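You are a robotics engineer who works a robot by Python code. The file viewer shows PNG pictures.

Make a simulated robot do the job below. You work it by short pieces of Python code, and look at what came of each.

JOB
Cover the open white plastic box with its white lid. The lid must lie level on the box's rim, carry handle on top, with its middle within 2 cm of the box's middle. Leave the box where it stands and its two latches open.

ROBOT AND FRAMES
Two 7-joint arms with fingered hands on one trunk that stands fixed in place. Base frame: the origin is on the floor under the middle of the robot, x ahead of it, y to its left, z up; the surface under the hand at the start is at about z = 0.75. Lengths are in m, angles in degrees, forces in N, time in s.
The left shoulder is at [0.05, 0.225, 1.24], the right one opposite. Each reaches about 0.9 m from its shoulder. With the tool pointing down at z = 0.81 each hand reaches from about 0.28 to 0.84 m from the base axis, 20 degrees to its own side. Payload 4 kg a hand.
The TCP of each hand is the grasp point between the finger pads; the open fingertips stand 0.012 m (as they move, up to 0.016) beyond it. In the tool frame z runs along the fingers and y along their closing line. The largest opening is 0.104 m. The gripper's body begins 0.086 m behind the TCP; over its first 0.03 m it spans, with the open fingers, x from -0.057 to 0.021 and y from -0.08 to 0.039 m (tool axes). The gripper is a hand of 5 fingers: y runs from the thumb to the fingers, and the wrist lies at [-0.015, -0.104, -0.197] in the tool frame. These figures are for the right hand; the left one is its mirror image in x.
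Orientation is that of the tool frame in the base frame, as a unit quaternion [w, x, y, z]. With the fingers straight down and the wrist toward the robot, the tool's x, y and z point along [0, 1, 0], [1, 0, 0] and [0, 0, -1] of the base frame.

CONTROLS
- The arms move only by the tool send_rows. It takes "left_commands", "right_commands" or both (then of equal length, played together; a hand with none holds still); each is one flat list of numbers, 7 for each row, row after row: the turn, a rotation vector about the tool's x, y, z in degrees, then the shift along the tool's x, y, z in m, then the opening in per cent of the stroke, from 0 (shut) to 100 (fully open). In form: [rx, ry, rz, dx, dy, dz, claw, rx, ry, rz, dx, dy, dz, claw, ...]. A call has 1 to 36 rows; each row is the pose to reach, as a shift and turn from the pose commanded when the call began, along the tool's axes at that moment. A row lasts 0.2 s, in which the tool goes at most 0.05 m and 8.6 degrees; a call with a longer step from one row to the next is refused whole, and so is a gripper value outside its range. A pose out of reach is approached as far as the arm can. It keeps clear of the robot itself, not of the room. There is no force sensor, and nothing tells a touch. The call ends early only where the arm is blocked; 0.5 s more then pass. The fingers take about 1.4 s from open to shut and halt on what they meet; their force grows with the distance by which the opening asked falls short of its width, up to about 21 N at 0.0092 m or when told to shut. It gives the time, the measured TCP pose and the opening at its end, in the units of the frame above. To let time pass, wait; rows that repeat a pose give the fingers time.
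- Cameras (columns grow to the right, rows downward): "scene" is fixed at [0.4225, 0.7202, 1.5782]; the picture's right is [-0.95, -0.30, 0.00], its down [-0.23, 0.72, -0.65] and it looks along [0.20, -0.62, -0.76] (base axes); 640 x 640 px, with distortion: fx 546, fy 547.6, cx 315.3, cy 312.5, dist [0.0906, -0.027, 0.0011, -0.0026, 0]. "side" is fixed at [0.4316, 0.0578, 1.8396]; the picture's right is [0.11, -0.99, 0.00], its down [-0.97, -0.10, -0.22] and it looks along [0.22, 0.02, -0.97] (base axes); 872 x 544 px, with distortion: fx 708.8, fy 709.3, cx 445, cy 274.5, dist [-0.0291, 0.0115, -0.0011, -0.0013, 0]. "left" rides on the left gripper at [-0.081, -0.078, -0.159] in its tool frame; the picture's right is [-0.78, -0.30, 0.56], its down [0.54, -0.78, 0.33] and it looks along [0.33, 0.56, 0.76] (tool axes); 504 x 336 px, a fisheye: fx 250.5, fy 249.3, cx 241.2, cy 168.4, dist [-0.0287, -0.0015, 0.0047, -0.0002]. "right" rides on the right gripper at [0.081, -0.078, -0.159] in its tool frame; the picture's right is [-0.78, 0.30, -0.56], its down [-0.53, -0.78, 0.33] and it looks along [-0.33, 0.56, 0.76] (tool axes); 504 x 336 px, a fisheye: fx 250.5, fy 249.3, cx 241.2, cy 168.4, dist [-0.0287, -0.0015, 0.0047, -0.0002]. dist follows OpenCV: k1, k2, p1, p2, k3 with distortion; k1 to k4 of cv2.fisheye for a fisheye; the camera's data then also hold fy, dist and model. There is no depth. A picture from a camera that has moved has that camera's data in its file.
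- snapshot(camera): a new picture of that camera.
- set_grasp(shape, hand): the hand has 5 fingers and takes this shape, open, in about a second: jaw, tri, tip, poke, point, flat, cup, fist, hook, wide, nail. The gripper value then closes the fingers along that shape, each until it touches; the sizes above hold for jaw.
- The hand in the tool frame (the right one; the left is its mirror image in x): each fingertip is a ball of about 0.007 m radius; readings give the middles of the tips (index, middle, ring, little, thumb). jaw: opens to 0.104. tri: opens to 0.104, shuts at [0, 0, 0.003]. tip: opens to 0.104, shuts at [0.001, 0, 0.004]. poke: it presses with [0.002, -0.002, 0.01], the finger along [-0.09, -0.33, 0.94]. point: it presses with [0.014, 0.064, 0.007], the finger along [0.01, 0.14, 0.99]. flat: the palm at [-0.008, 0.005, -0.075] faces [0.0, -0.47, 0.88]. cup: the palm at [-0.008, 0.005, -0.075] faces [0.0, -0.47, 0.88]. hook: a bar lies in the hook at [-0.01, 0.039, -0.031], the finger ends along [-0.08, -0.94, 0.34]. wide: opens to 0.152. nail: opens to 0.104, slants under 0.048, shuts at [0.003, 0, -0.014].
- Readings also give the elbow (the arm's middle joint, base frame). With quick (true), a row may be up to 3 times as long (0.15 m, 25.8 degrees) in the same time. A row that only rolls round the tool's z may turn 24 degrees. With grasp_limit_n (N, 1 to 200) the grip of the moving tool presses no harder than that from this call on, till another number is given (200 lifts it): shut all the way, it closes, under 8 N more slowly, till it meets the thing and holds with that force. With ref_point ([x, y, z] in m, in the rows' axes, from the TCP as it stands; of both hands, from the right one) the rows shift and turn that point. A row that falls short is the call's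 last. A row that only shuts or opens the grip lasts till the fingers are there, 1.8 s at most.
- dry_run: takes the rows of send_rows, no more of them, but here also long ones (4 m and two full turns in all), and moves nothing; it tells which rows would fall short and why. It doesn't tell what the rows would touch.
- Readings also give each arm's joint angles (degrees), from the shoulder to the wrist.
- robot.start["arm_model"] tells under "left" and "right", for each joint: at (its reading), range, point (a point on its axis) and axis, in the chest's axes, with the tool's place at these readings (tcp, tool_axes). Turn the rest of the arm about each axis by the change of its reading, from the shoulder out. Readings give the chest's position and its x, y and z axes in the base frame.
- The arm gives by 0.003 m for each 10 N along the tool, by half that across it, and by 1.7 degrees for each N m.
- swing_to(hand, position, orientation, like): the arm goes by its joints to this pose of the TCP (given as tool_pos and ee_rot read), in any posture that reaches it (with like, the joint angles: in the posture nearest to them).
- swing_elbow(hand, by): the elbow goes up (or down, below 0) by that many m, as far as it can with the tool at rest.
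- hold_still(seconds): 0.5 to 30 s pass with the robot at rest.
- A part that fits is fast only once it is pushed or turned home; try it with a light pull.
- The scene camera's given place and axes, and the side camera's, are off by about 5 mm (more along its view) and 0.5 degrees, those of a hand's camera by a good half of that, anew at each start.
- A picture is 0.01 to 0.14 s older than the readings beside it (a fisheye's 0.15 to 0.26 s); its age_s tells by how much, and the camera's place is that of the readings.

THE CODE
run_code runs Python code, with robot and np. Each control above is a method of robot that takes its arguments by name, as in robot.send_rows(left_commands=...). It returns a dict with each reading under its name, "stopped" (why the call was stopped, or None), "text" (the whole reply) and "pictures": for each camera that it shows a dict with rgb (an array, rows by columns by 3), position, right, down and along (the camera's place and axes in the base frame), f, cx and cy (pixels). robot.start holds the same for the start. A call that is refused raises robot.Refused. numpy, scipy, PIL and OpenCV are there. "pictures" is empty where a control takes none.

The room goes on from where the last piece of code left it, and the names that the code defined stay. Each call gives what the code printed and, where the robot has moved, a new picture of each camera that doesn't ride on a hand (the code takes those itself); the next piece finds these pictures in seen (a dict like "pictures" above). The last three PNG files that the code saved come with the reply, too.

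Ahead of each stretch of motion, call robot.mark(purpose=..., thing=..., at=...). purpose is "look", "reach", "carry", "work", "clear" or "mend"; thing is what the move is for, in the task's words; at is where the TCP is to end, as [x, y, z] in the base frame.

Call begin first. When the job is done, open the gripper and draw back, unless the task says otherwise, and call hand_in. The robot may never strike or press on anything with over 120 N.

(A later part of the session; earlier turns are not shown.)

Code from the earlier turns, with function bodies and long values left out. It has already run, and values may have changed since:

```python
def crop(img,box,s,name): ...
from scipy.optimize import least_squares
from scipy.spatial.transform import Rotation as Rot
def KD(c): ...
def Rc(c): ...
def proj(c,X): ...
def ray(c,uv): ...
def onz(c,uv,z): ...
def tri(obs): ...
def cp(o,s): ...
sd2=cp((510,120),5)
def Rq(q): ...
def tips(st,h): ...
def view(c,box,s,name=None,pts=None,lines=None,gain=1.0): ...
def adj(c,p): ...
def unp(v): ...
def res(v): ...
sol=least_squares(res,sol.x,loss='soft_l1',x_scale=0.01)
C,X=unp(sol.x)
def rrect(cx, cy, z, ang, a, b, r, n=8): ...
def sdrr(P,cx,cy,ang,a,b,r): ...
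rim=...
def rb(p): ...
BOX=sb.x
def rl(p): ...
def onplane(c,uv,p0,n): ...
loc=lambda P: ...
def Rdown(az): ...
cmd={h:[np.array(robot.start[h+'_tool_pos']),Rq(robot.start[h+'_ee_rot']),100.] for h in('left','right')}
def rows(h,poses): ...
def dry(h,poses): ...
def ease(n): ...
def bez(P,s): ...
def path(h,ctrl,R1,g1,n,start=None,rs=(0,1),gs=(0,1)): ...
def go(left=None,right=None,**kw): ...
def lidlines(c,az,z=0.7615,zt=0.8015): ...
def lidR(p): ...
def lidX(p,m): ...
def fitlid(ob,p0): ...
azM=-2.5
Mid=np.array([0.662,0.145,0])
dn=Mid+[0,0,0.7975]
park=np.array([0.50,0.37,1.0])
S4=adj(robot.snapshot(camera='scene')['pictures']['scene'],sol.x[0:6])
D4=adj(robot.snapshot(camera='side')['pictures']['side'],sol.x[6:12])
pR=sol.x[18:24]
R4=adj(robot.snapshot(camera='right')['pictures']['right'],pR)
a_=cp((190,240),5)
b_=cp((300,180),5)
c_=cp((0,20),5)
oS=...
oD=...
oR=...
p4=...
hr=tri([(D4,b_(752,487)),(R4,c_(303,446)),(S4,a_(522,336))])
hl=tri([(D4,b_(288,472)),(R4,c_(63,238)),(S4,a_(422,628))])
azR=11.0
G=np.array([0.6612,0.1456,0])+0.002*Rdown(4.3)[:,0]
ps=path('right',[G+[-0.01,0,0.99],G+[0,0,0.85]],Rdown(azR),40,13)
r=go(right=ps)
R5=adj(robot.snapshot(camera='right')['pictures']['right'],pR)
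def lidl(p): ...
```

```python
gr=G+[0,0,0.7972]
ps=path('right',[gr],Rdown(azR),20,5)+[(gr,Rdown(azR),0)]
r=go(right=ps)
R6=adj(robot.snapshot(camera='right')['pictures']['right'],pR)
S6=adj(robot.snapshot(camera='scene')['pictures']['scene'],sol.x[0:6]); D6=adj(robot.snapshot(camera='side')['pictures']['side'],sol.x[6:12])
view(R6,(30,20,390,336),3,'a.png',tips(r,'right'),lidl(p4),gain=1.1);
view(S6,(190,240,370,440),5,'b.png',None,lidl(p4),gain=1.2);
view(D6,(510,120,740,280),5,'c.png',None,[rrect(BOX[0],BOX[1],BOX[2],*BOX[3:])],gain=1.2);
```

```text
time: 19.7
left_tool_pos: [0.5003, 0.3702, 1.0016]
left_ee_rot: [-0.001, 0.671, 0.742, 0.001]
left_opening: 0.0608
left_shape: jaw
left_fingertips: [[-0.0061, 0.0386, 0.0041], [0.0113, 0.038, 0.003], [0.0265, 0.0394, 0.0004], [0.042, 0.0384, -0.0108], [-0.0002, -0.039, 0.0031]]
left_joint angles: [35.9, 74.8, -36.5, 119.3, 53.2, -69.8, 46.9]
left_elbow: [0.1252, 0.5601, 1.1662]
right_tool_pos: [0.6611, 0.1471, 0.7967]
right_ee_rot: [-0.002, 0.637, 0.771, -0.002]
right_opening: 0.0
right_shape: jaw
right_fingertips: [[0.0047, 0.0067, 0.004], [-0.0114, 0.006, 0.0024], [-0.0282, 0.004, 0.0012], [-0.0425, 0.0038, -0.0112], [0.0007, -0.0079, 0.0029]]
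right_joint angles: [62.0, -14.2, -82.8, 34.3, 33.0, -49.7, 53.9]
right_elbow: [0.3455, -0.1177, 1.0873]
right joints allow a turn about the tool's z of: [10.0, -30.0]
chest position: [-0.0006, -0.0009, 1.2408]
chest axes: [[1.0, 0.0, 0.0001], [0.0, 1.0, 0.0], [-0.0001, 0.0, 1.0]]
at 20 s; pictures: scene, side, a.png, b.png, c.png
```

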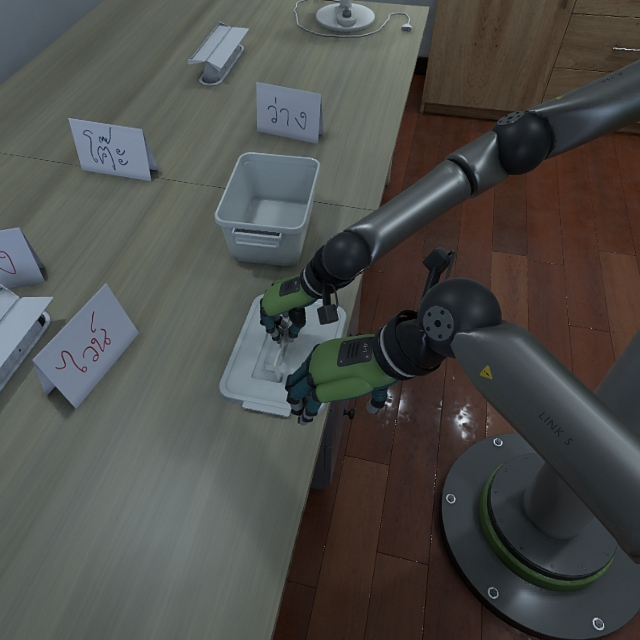

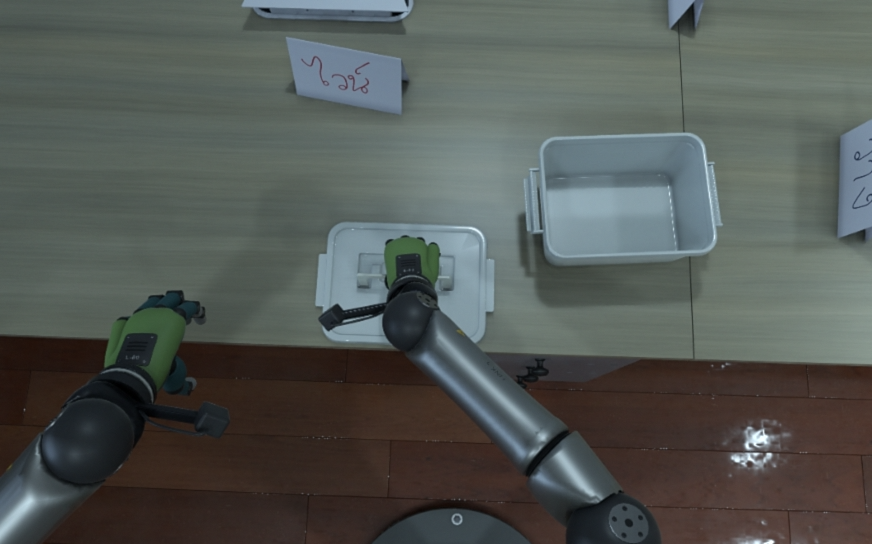

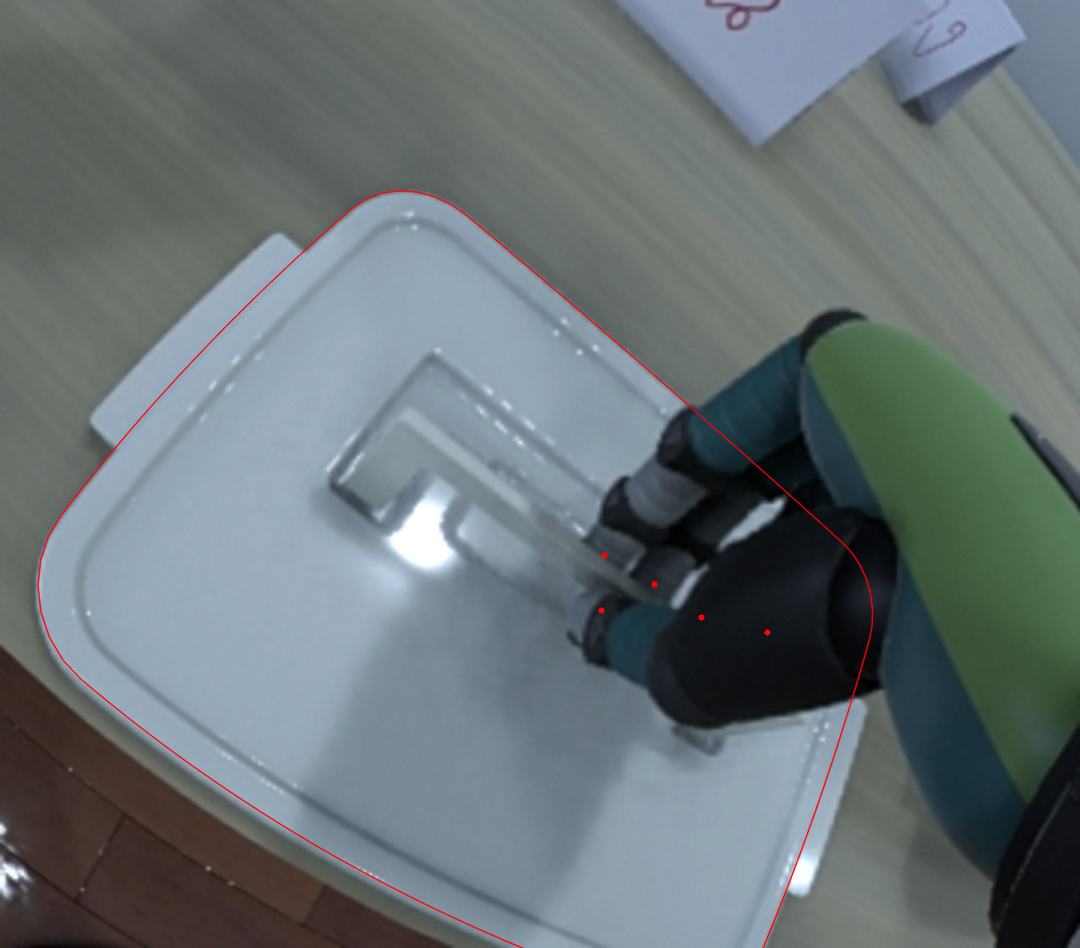

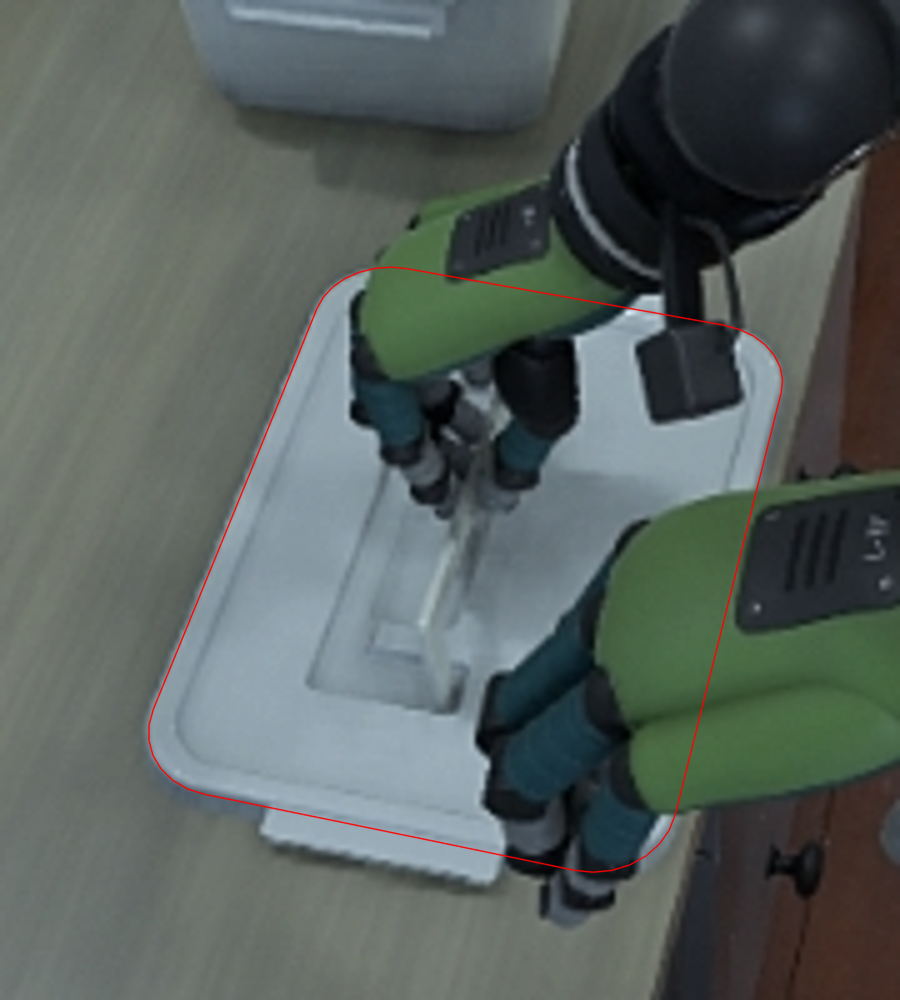

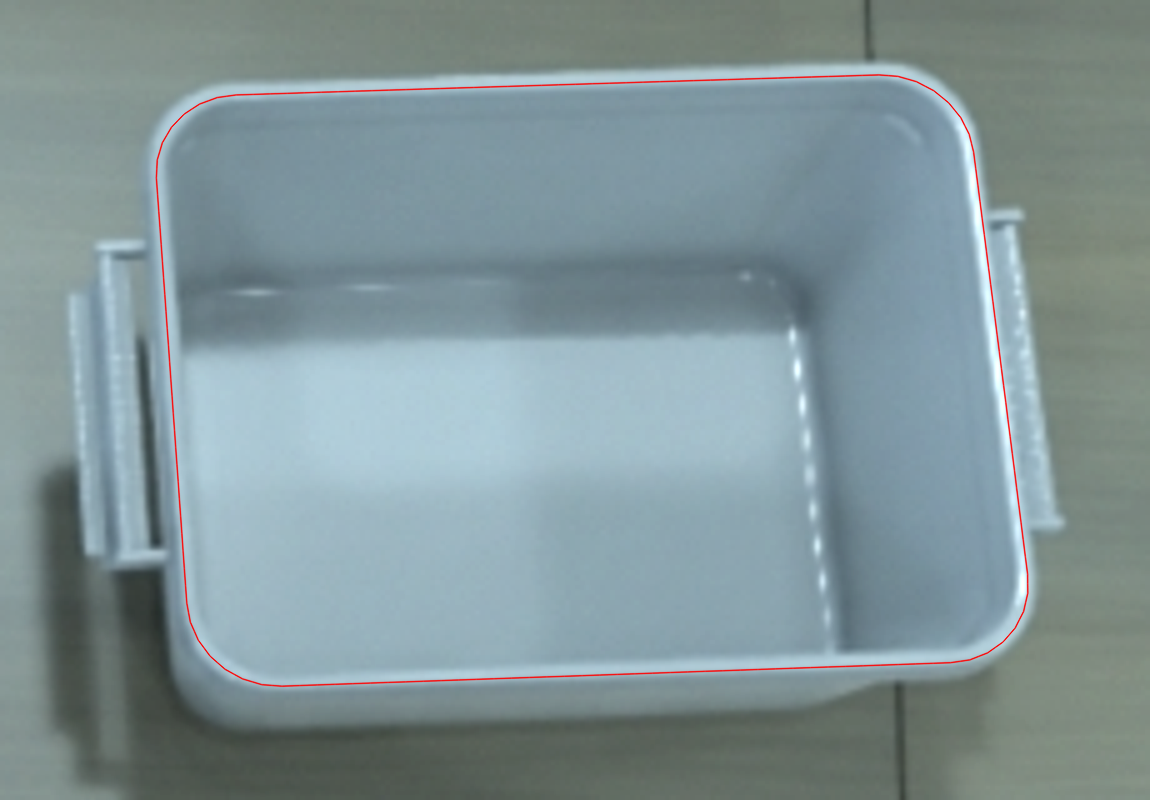

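```python
azB=14.9; B=np.array([0.8005,-0.1655,0]); hov=B+[0,0,0.94]
ps=path('right',[gr+[0,0,0.17],gr+[0,0,0.21],B+[-0.02,0.05,0.99],hov],Rdown(azB),0,17,rs=(0.25,0.95))
o=rrect(0,0,0,0,.1378,.0951,.02)
for p,Rm,g in ps:
    az=np.degrees(np.arctan2(Rm[1,1],Rm[0,1]))-6.8
    Q=lidX([p[0]-.0008,p[1]-.0013,p[2]-.046,az,0,0],o)
    print(np.round(p,3),'bottom over rim',round(Q[0,2]-.873,3),'side gap',round(sdrr(Q,BOX[0],BOX[1],BOX[3],.147,.093,.01).min(),3))
d=dry('right',ps+[(B+[0,0,0.905],Rdown(azB),0)])
```

```text
[0.661 0.148 0.801] bottom over rim -0.118 side gap 0.04
[0.661 0.148 0.813] bottom over rim -0.106 side gap 0.04
[0.661 0.147 0.833] bottom over rim -0.086 side gap 0.04
[0.662 0.146 0.86 ] bottom over rim -0.059 side gap 0.039
[0.663 0.143 0.893] bottom over rim -0.026 side gap 0.035
[0.668 0.131 0.928] bottom over rim 0.009 side gap 0.023
[0.68  0.105 0.958] bottom over rim 0.039 side gap -0.004
[0.697 0.068 0.974] bottom over rim 0.055 side gap -0.042
[0.715 0.028 0.98 ] bottom over rim 0.061 side gap -0.083
[ 0.733 -0.012  0.981] bottom over rim 0.062 side gap -0.092
[ 0.75  -0.049  0.978] bottom over rim 0.059 side gap -0.091
[ 0.765 -0.084  0.972] bottom over rim 0.053 side gap -0.092
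[ 0.778 -0.113  0.965] bottom over rim 0.046 side gap -0.064
[ 0.788 -0.136  0.957] bottom over rim 0.038 side gap -0.04
[ 0.795 -0.153  0.949] bottom over rim 0.03 side gap -0.022
[ 0.799 -0.163  0.943] bottom over rim 0.024 side gap -0.013
[ 0.8   -0.166  0.94 ] bottom over rim 0.021 side gap -0.01
right every row is in reach
right fingertips at the last pose, as now bent (base frame): [[0.806, -0.159, 0.899], [0.809, -0.175, 0.9], [0.812, -0.192, 0.903], [0.815, -0.207, 0.916], [0.794, -0.167, 0.901]]
at 20 s; pictures: scene, side
```

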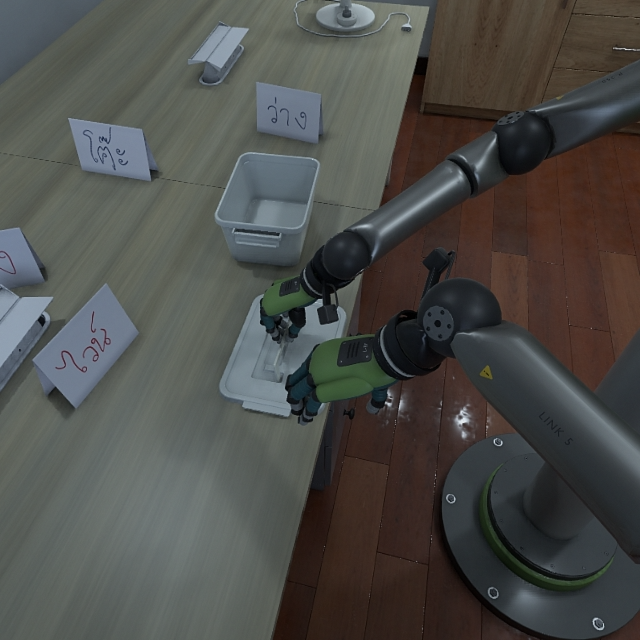

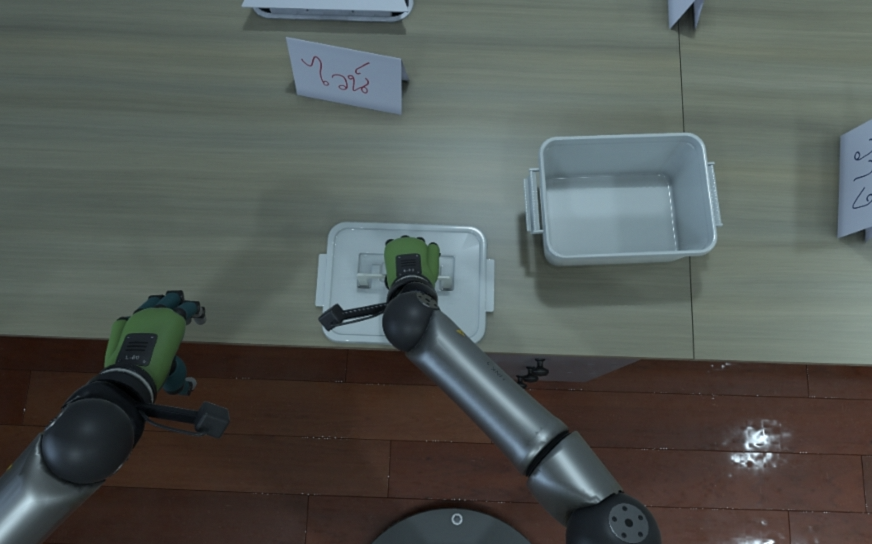

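```python
robot.mark(purpose='carry',thing='white lid, onto the open white plastic box',at=list(B+[0,0,0.911]))
r=go(right=ps)
R7=adj(robot.snapshot(camera='right')['pictures']['right'],pR)
S7=adj(robot.snapshot(camera='scene')['pictures']['scene'],sol.x[0:6]); D7=adj(robot.snapshot(camera='side')['pictures']['side'],sol.x[6:12])
view(R7,(20,20,380,336),3,'a.png',gain=1.1);
view(S7,(200,125,335,275),7,'b.png',gain=1.2);
view(D7,(515,110,745,280),5,'c.png',gain=1.2);
```

```text
time: 23.7
left_tool_pos: [0.5004, 0.37, 1.0017]
left_ee_rot: [-0.001, 0.671, 0.742, 0.001]
left_opening: 0.0608
left_shape: jaw
left_fingertips: [[-0.0061, 0.0386, 0.0041], [0.0113, 0.038, 0.003], [0.0265, 0.0394, 0.0004], [0.042, 0.0384, -0.0108], [-0.0002, -0.039, 0.0031]]
left_joint angles: [35.9, 74.8, -36.5, 119.3, 53.2, -69.8, 46.9]
left_elbow: [0.1252, 0.5601, 1.1662]
right_tool_pos: [0.8009, -0.1655, 0.9388]
right_ee_rot: [0.001, 0.612, 0.791, 0.001]
right_opening: 0.0
right_shape: jaw
right_fingertips: [[0.0061, 0.007, 0.0041], [-0.0125, 0.005, 0.0023], [-0.0284, 0.0023, 0.0005], [-0.043, 0.003, -0.0117], [0.001, -0.0071, 0.0023]]
right_joint angles: [75.8, 14.3, -71.7, 34.3, 67.3, -49.7, 4.9]
right_elbow: [0.3845, -0.2912, 1.1595]
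right joints allow a turn about the tool's z of: [50.0, -10.0]
chest position: [-0.0005, -0.001, 1.2408]
chest axes: [[1.0, 0.0, 0.0], [0.0, 1.0, 0.0001], [0.0, -0.0001, 1.0]]
at 24 s; pictures: scene, side, a.png, b.png, c.png
```

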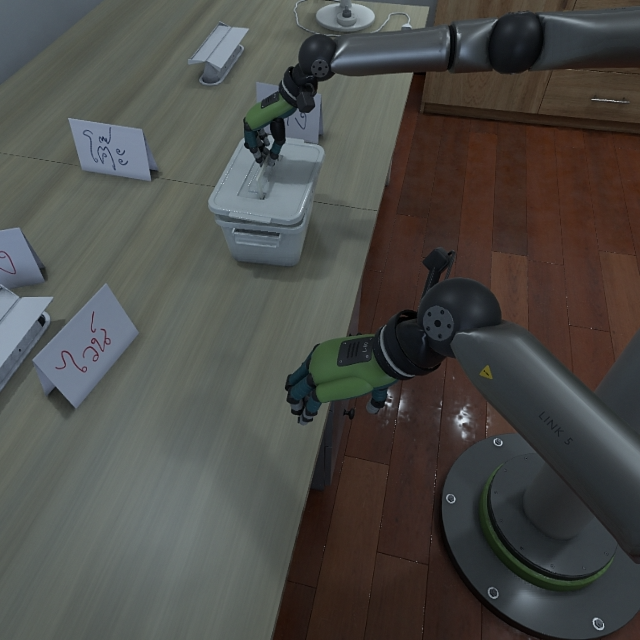

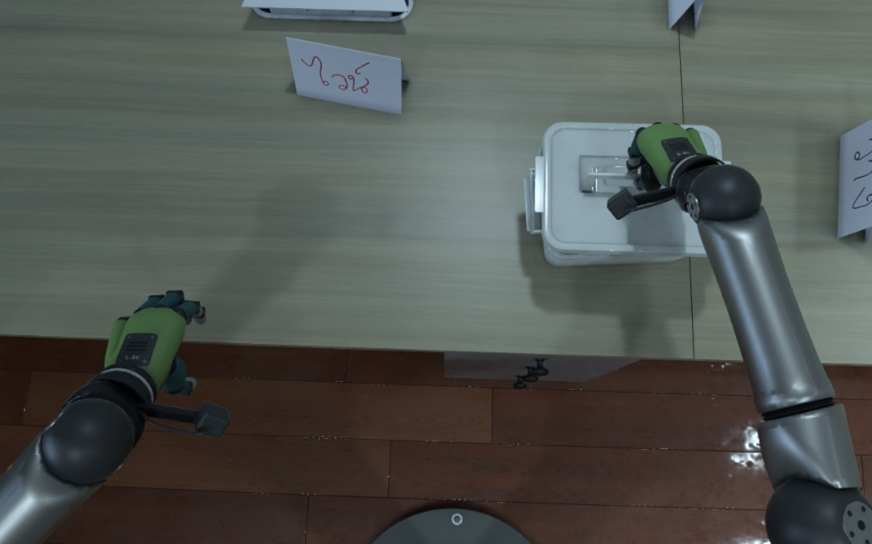

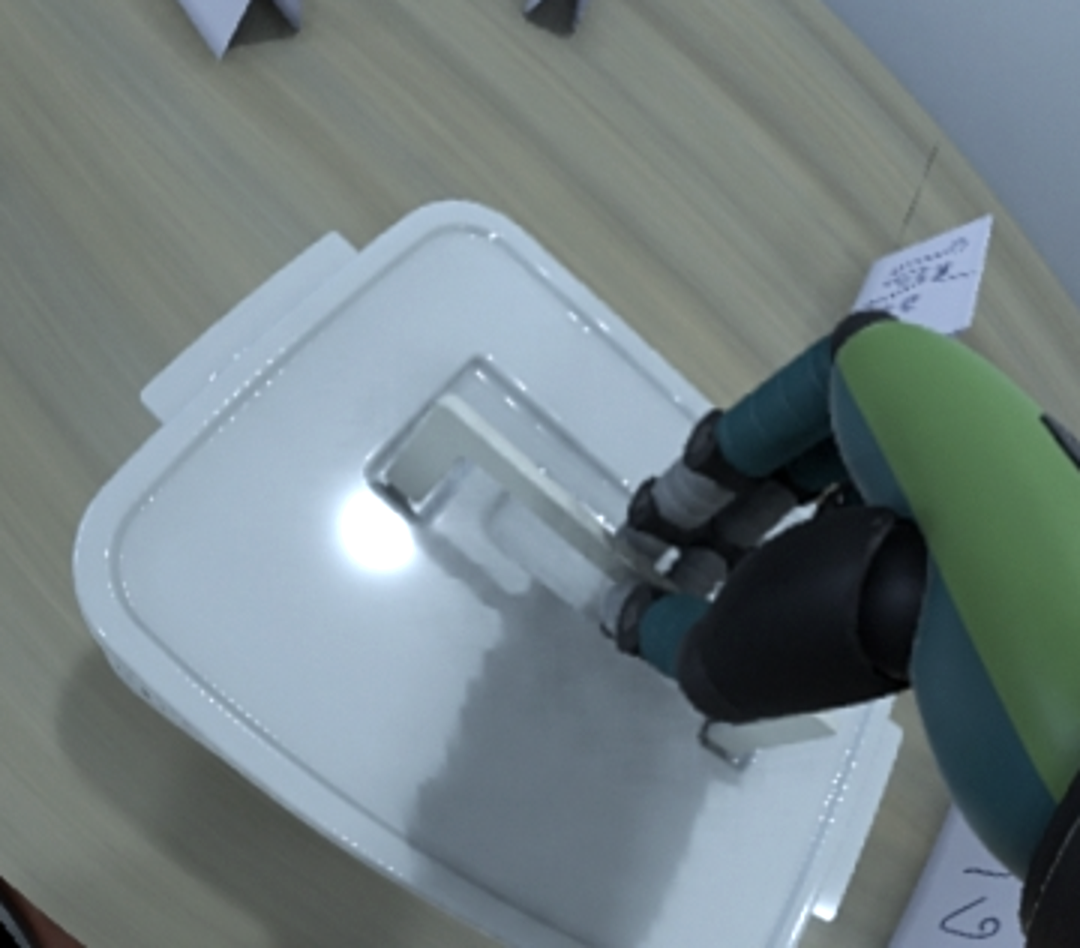

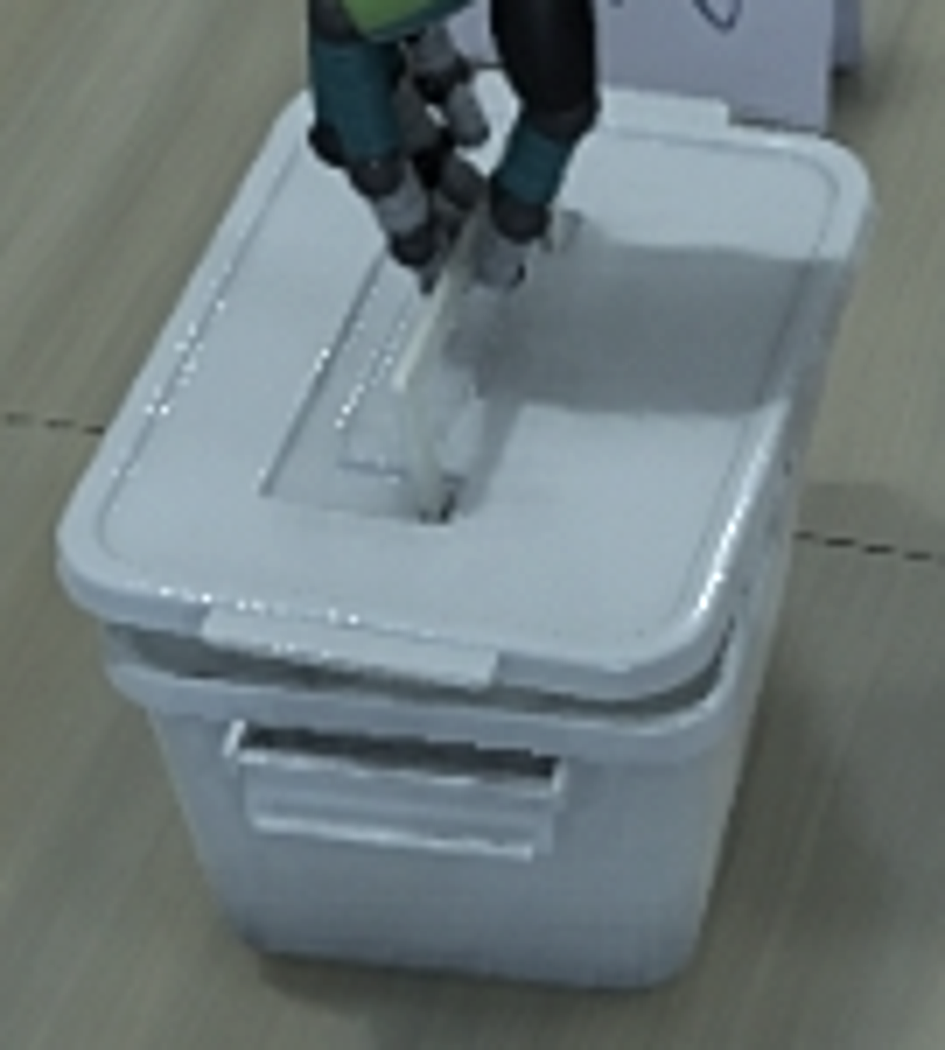

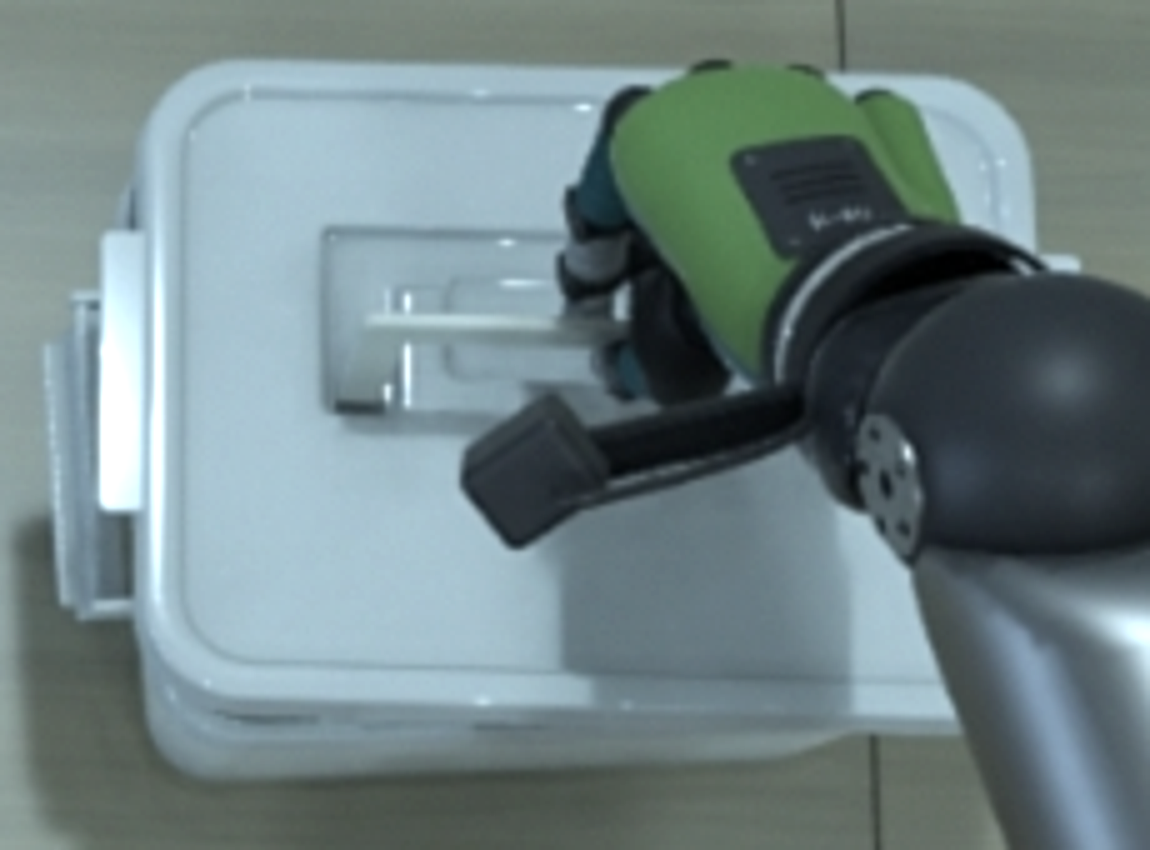

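```python
a_=cp((200,125),7); b_=cp((515,110),5); c_=cp((20,20),3)
oS=(S7,{'tabLf':a_(200,637),'tabLn':a_(490,684),'tabRn':a_(728,101),'recLf':a_(261,494),'recLn':a_(452,524),'recRn':a_(583,212)})
oD=(D7,{'tabLf':b_(102,232),'tabLn':b_(99,510),'tabRf':b_(1079,257),'recLf':b_(323,229),'recLn':b_(325,414)})
oR=(R7,{'tabLf':c_(334,229),'tabLn':c_(138,395),'tabRn':c_(832,922),'tabRf':c_(904,733),'recLf':c_(479,353),'recLn':c_(362,473),'recRn':c_(743,773)})
for o in([oR],[oS,oD],[oS,oD,oR]): p7=fitlid(o,[.8,-.166,.9,5,0,0])
# box again, from the fixed cameras only, with the now free near corner
rim2={'D':rim['D']+[sd2(*p) for p in[(750,667),(900,663),(960,661)]],'S':rim['S']}
def rb2(p): return np.concatenate([sdrr(onz(C[k],u,p[2]),p[0],p[1],*p[3:]) for k,u in rim2.items()])
s_=least_squares(rb2,BOX,x_scale=[.01,.01,.01,1,.01,.01,.01]); BOX2=s_.x; print('box',BOX2,np.std(s_.fun),'before',BOX)
view(S7,(200,125,335,275),7,'a.png',None,lidl(p7)+[rrect(*BOX2)],gain=1.2);
view(D7,(515,110,745,280),5,'b.png',None,lidl(p7),gain=1.2);
view(S6,(200,125,335,275),7,'c.png',None,[rrect(*BOX2)],gain=1.2);
```

```text
[ 0.7977 -0.169   0.9032  3.7439 -0.9692 -1.874 ] rms 0.5361959739270759
[ 0.8001 -0.1676  0.9037  3.9656 -0.6549 -1.9533] rms 0.38794211300411874
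[ 0.7987 -0.1684  0.9028  3.6571 -0.947  -2.1948] rms 0.8155990668351649
box [ 0.7997 -0.1658  0.8733 98.0715  0.1204  0.0895  0.0244] 0.0007443479361587665 before [ 0.7997 -0.1668  0.8722 98.0974  0.1207  0.0898  0.0253]
at 24 s; pictures: a.png, b.png, c.png
```

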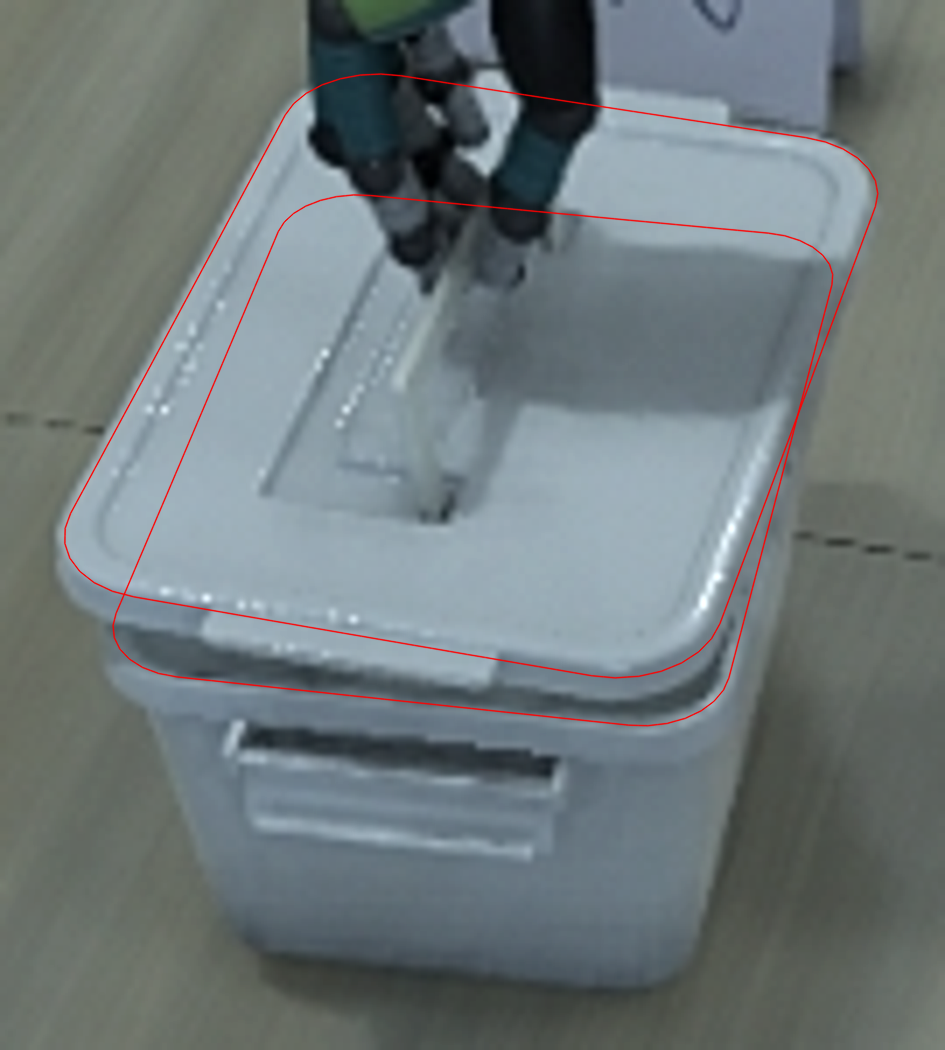

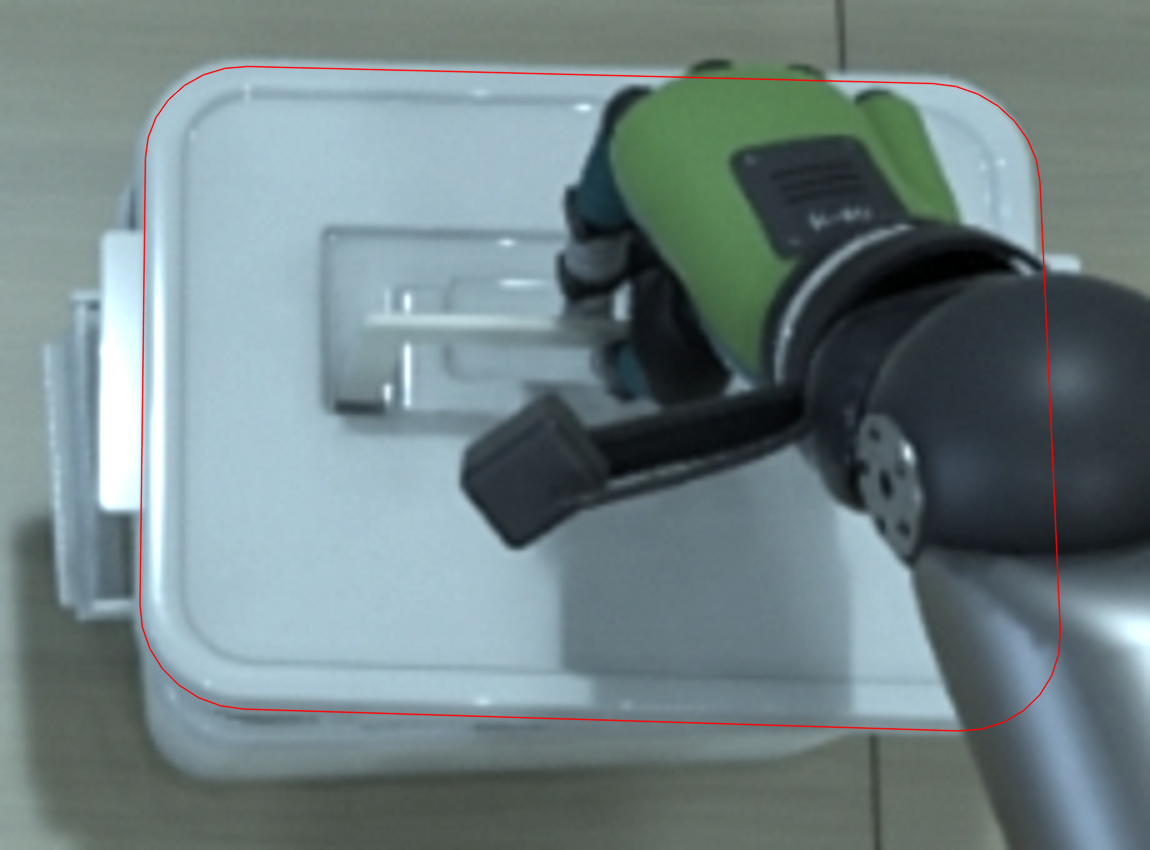

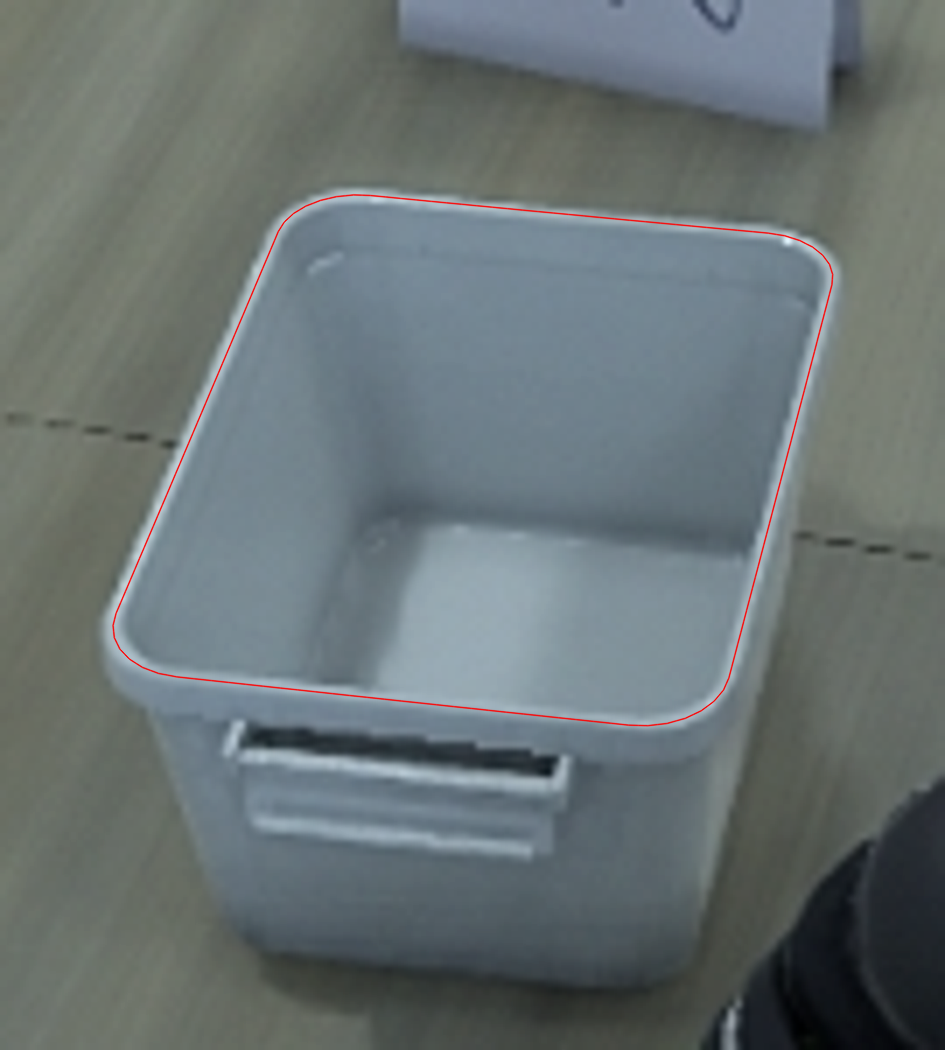

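```python
def handfor(pnow,pgoal):
    dR=lidR(pgoal)@lidR(pnow).T; p,Rm,_=cmd['right']
    return np.array(pgoal[:3])+dR@(p-np.array(pnow[:3])), dR@Rm
pn=[0.8001,-0.1676,0.9035,3.9,-0.4,-1.8]
p1,R1=handfor(pn,[0.7997,-0.1660,0.888,8.07,0,0]); print(p1,np.degrees(Rot.from_matrix(R1@cmd['right'][1].T).as_rotvec()))
ps=path('right',[p1],R1,0,4,rs=(0,0.85))
d=robot.dry_run(right_commands=rows('right',ps+[(p1-[0,0,0.014],R1,0)])); print(d['text'])
if d['text'].startswith('every row'):
    r=go(right=ps)
    R8=adj(robot.snapshot(camera='right')['pictures']['right'],pR)
    S8=adj(robot.snapshot(camera='scene')['pictures']['scene'],sol.x[0:6]); D8=adj(robot.snapshot(camera='side')['pictures']['side'],sol.x[6:12])
    view(R8,(20,20,380,336),3,'a.png',gain=1.1);
    view(S8,(200,125,335,275),7,'b.png',gain=1.2);
    view(D8,(515,110,745,280),5,'c.png',gain=1.2);
```

```text
[ 0.8004 -0.165   0.9245] [1.7489 0.5856 4.1696]
every row is in reach
right fingertips at the last pose, as now bent (base frame): [[0.805, -0.157, 0.906], [0.809, -0.175, 0.906], [0.812, -0.191, 0.909], [0.818, -0.205, 0.92], [0.794, -0.167, 0.906]]
time: 24.8
left_tool_pos: [0.5005, 0.3702, 1.0016]
left_ee_rot: [-0.001, 0.671, 0.742, 0.001]
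left_opening: 0.0608
left_shape: jaw
left_fingertips: [[-0.0061, 0.0386, 0.0041], [0.0113, 0.038, 0.003], [0.0265, 0.0394, 0.0004], [0.042, 0.0384, -0.0108], [-0.0002, -0.039, 0.0031]]
left_joint angles: [35.9, 74.8, -36.5, 119.3, 53.2, -69.8, 46.9]
left_elbow: [0.1252, 0.5601, 1.1662]
right_tool_pos: [0.7995, -0.1647, 0.9227]
right_ee_rot: [-0.013, 0.58, 0.814, 0.009]
right_opening: 0.0
right_shape: jaw
right_fingertips: [[0.0066, 0.0065, 0.0042], [-0.0105, 0.0054, 0.0026], [-0.0284, 0.0023, 0.0005], [-0.043, 0.003, -0.0117], [0.0004, -0.0078, 0.0031]]
right_joint angles: [74.6, 12.3, -68.2, 28.4, 72.7, -48.5, -6.7]
right_elbow: [0.3839, -0.2825, 1.1533]
right joints allow a turn about the tool's z of: [50.0, 0.0]
chest position: [-0.0004, -0.0009, 1.2408]
chest axes: [[1.0, 0.0, -0.0001], [0.0, 1.0, 0.0], [0.0001, 0.0, 1.0]]
at 25 s; pictures: scene, side, a.png, b.png, c.png
```

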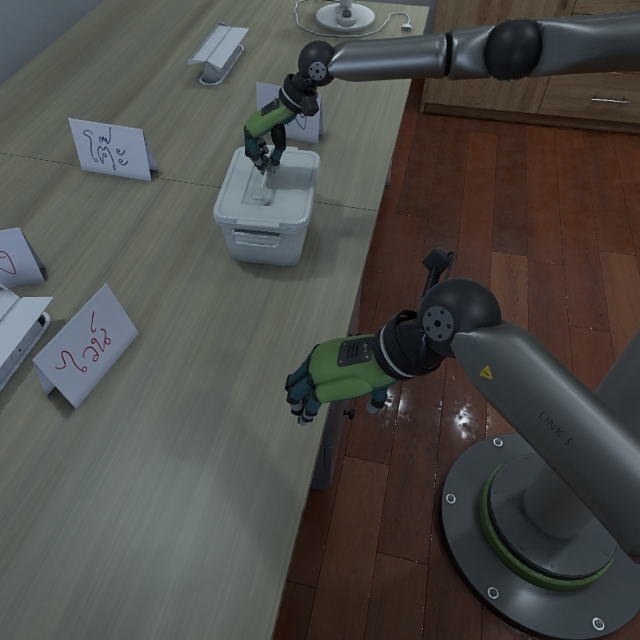

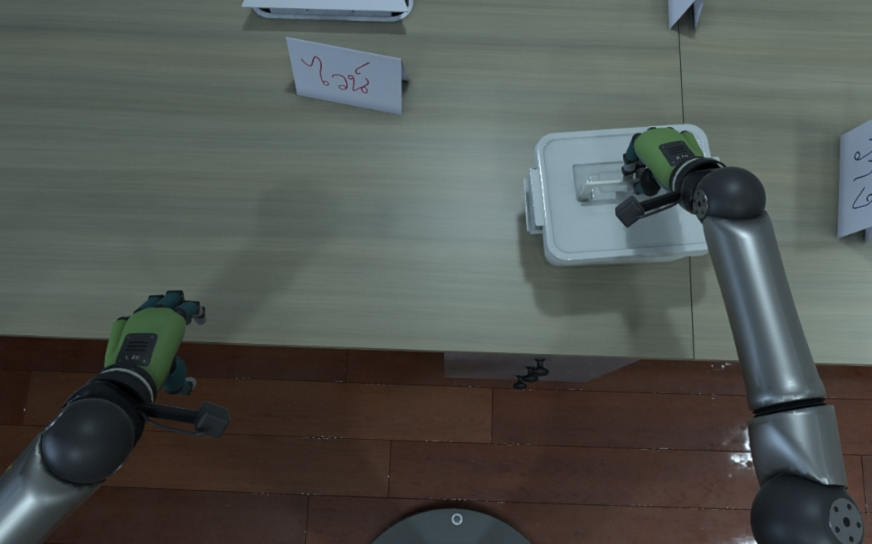

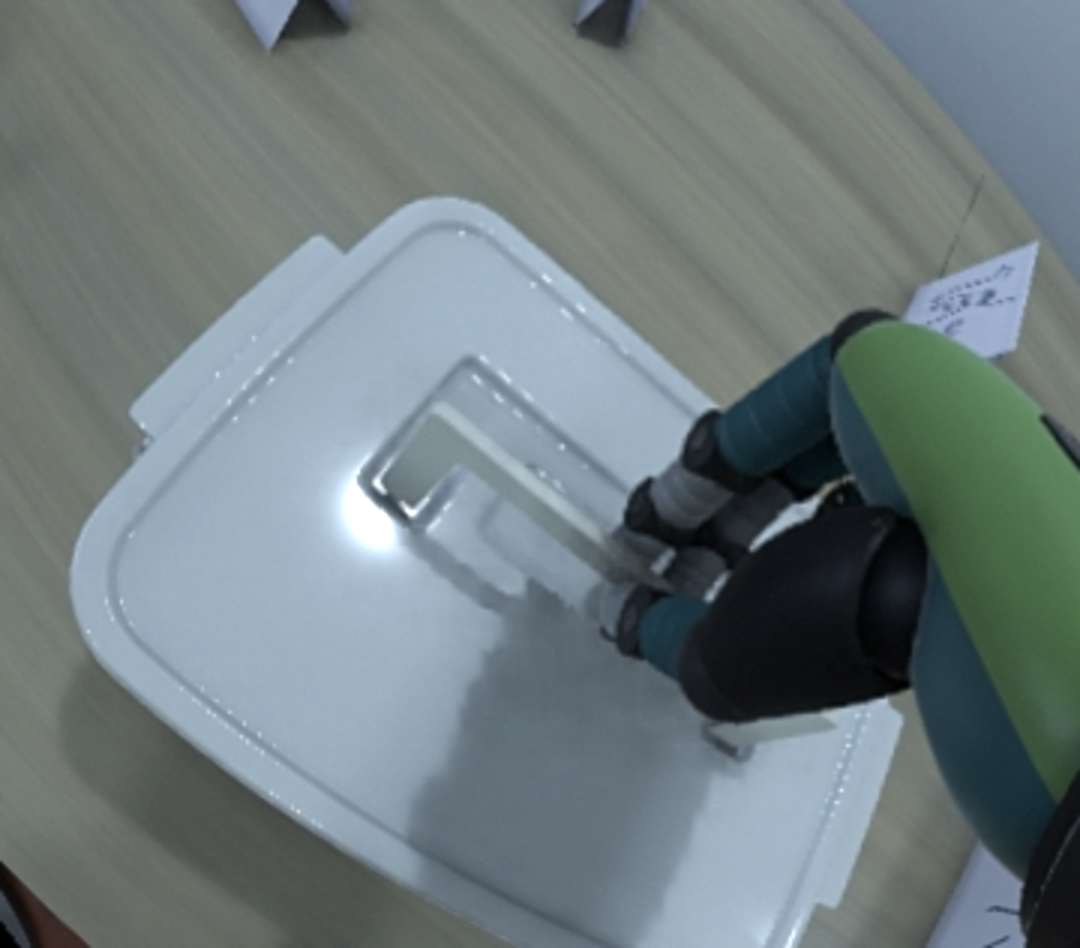

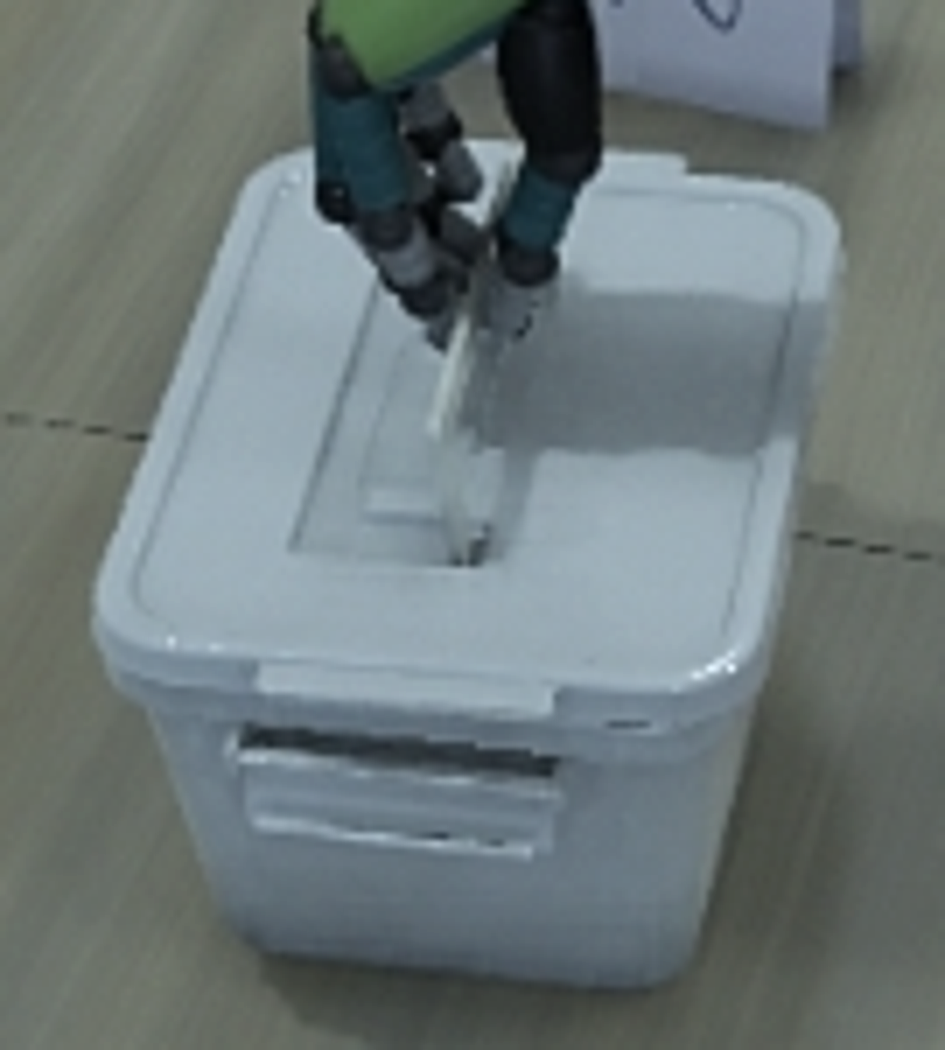

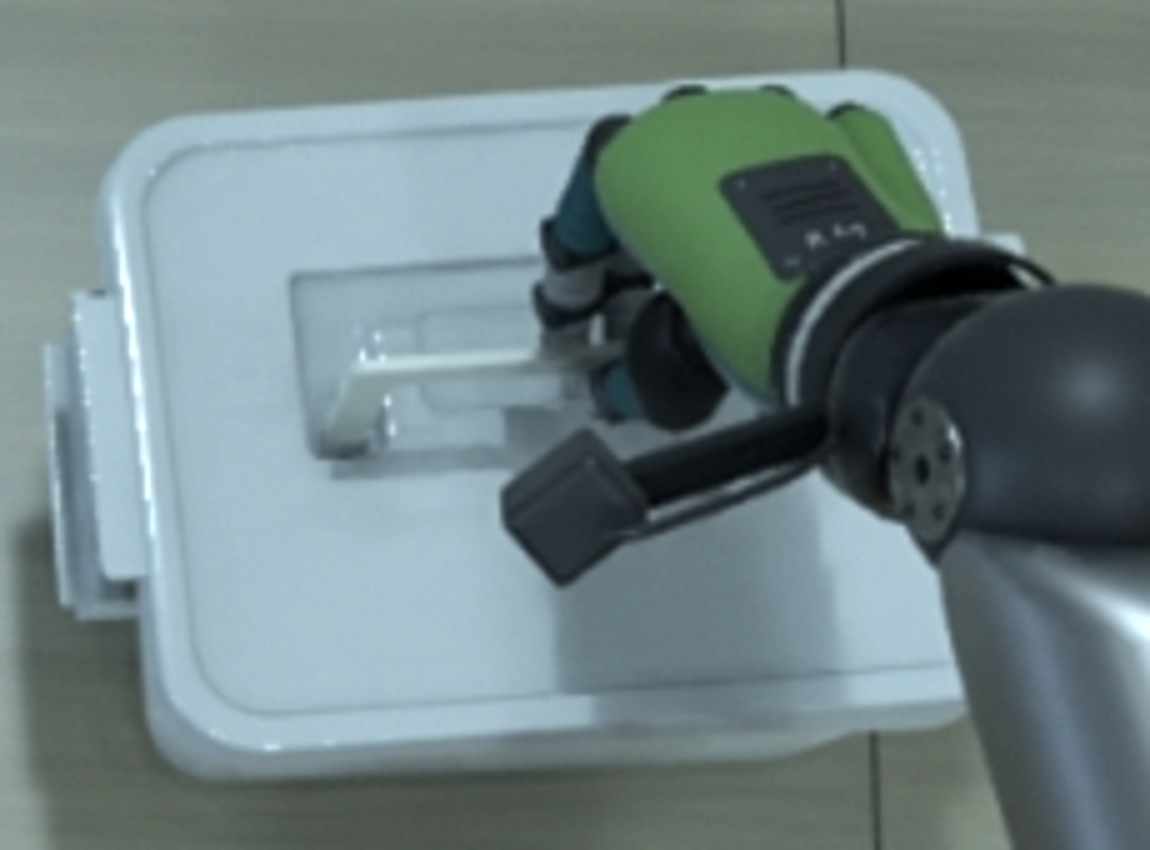

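```python
oS=(S8,{'tabLf':a_(256,692),'tabLn':a_(553,714),'tabRn':a_(687,157),'recLf':a_(289,549),'recLn':a_(483,567)})
oD=(D8,{'tabLf':b_(76,300),'tabLn':b_(104,578),'tabRf':b_(1021,235),'recLf':b_(290,274),'recLn':b_(311,460)})
oR=(R8,{'tabLf':c_(319,233),'tabLn':c_(128,413),'tabRn':c_(836,909),'tabRf':c_(904,715),'recLf':c_(470,355),'recLn':c_(355,480),'recRn':c_(747,764)})
for o in([oR],[oS,oD,oR],[oS,oD]): p8=fitlid(o,[.8,-.166,.89,8,0,0])
view(S8,(200,125,335,275),7,'a.png',None,lidl(p8),gain=1.2);
view(D8,(515,110,745,280),5,'b.png',None,lidl(p8),gain=1.2);
```

```text
[ 0.7994 -0.1675  0.888  10.5216 -1.3906  0.1495] rms 0.6402167410797787
[ 0.7997 -0.1666  0.8872 10.3592 -1.3926 -0.2859] rms 0.7142499761746414
[ 0.7993 -0.165   0.888  10.5054 -1.3025  0.3209] rms 0.3662323964190178
at 25 s; pictures: a.png, b.png
```

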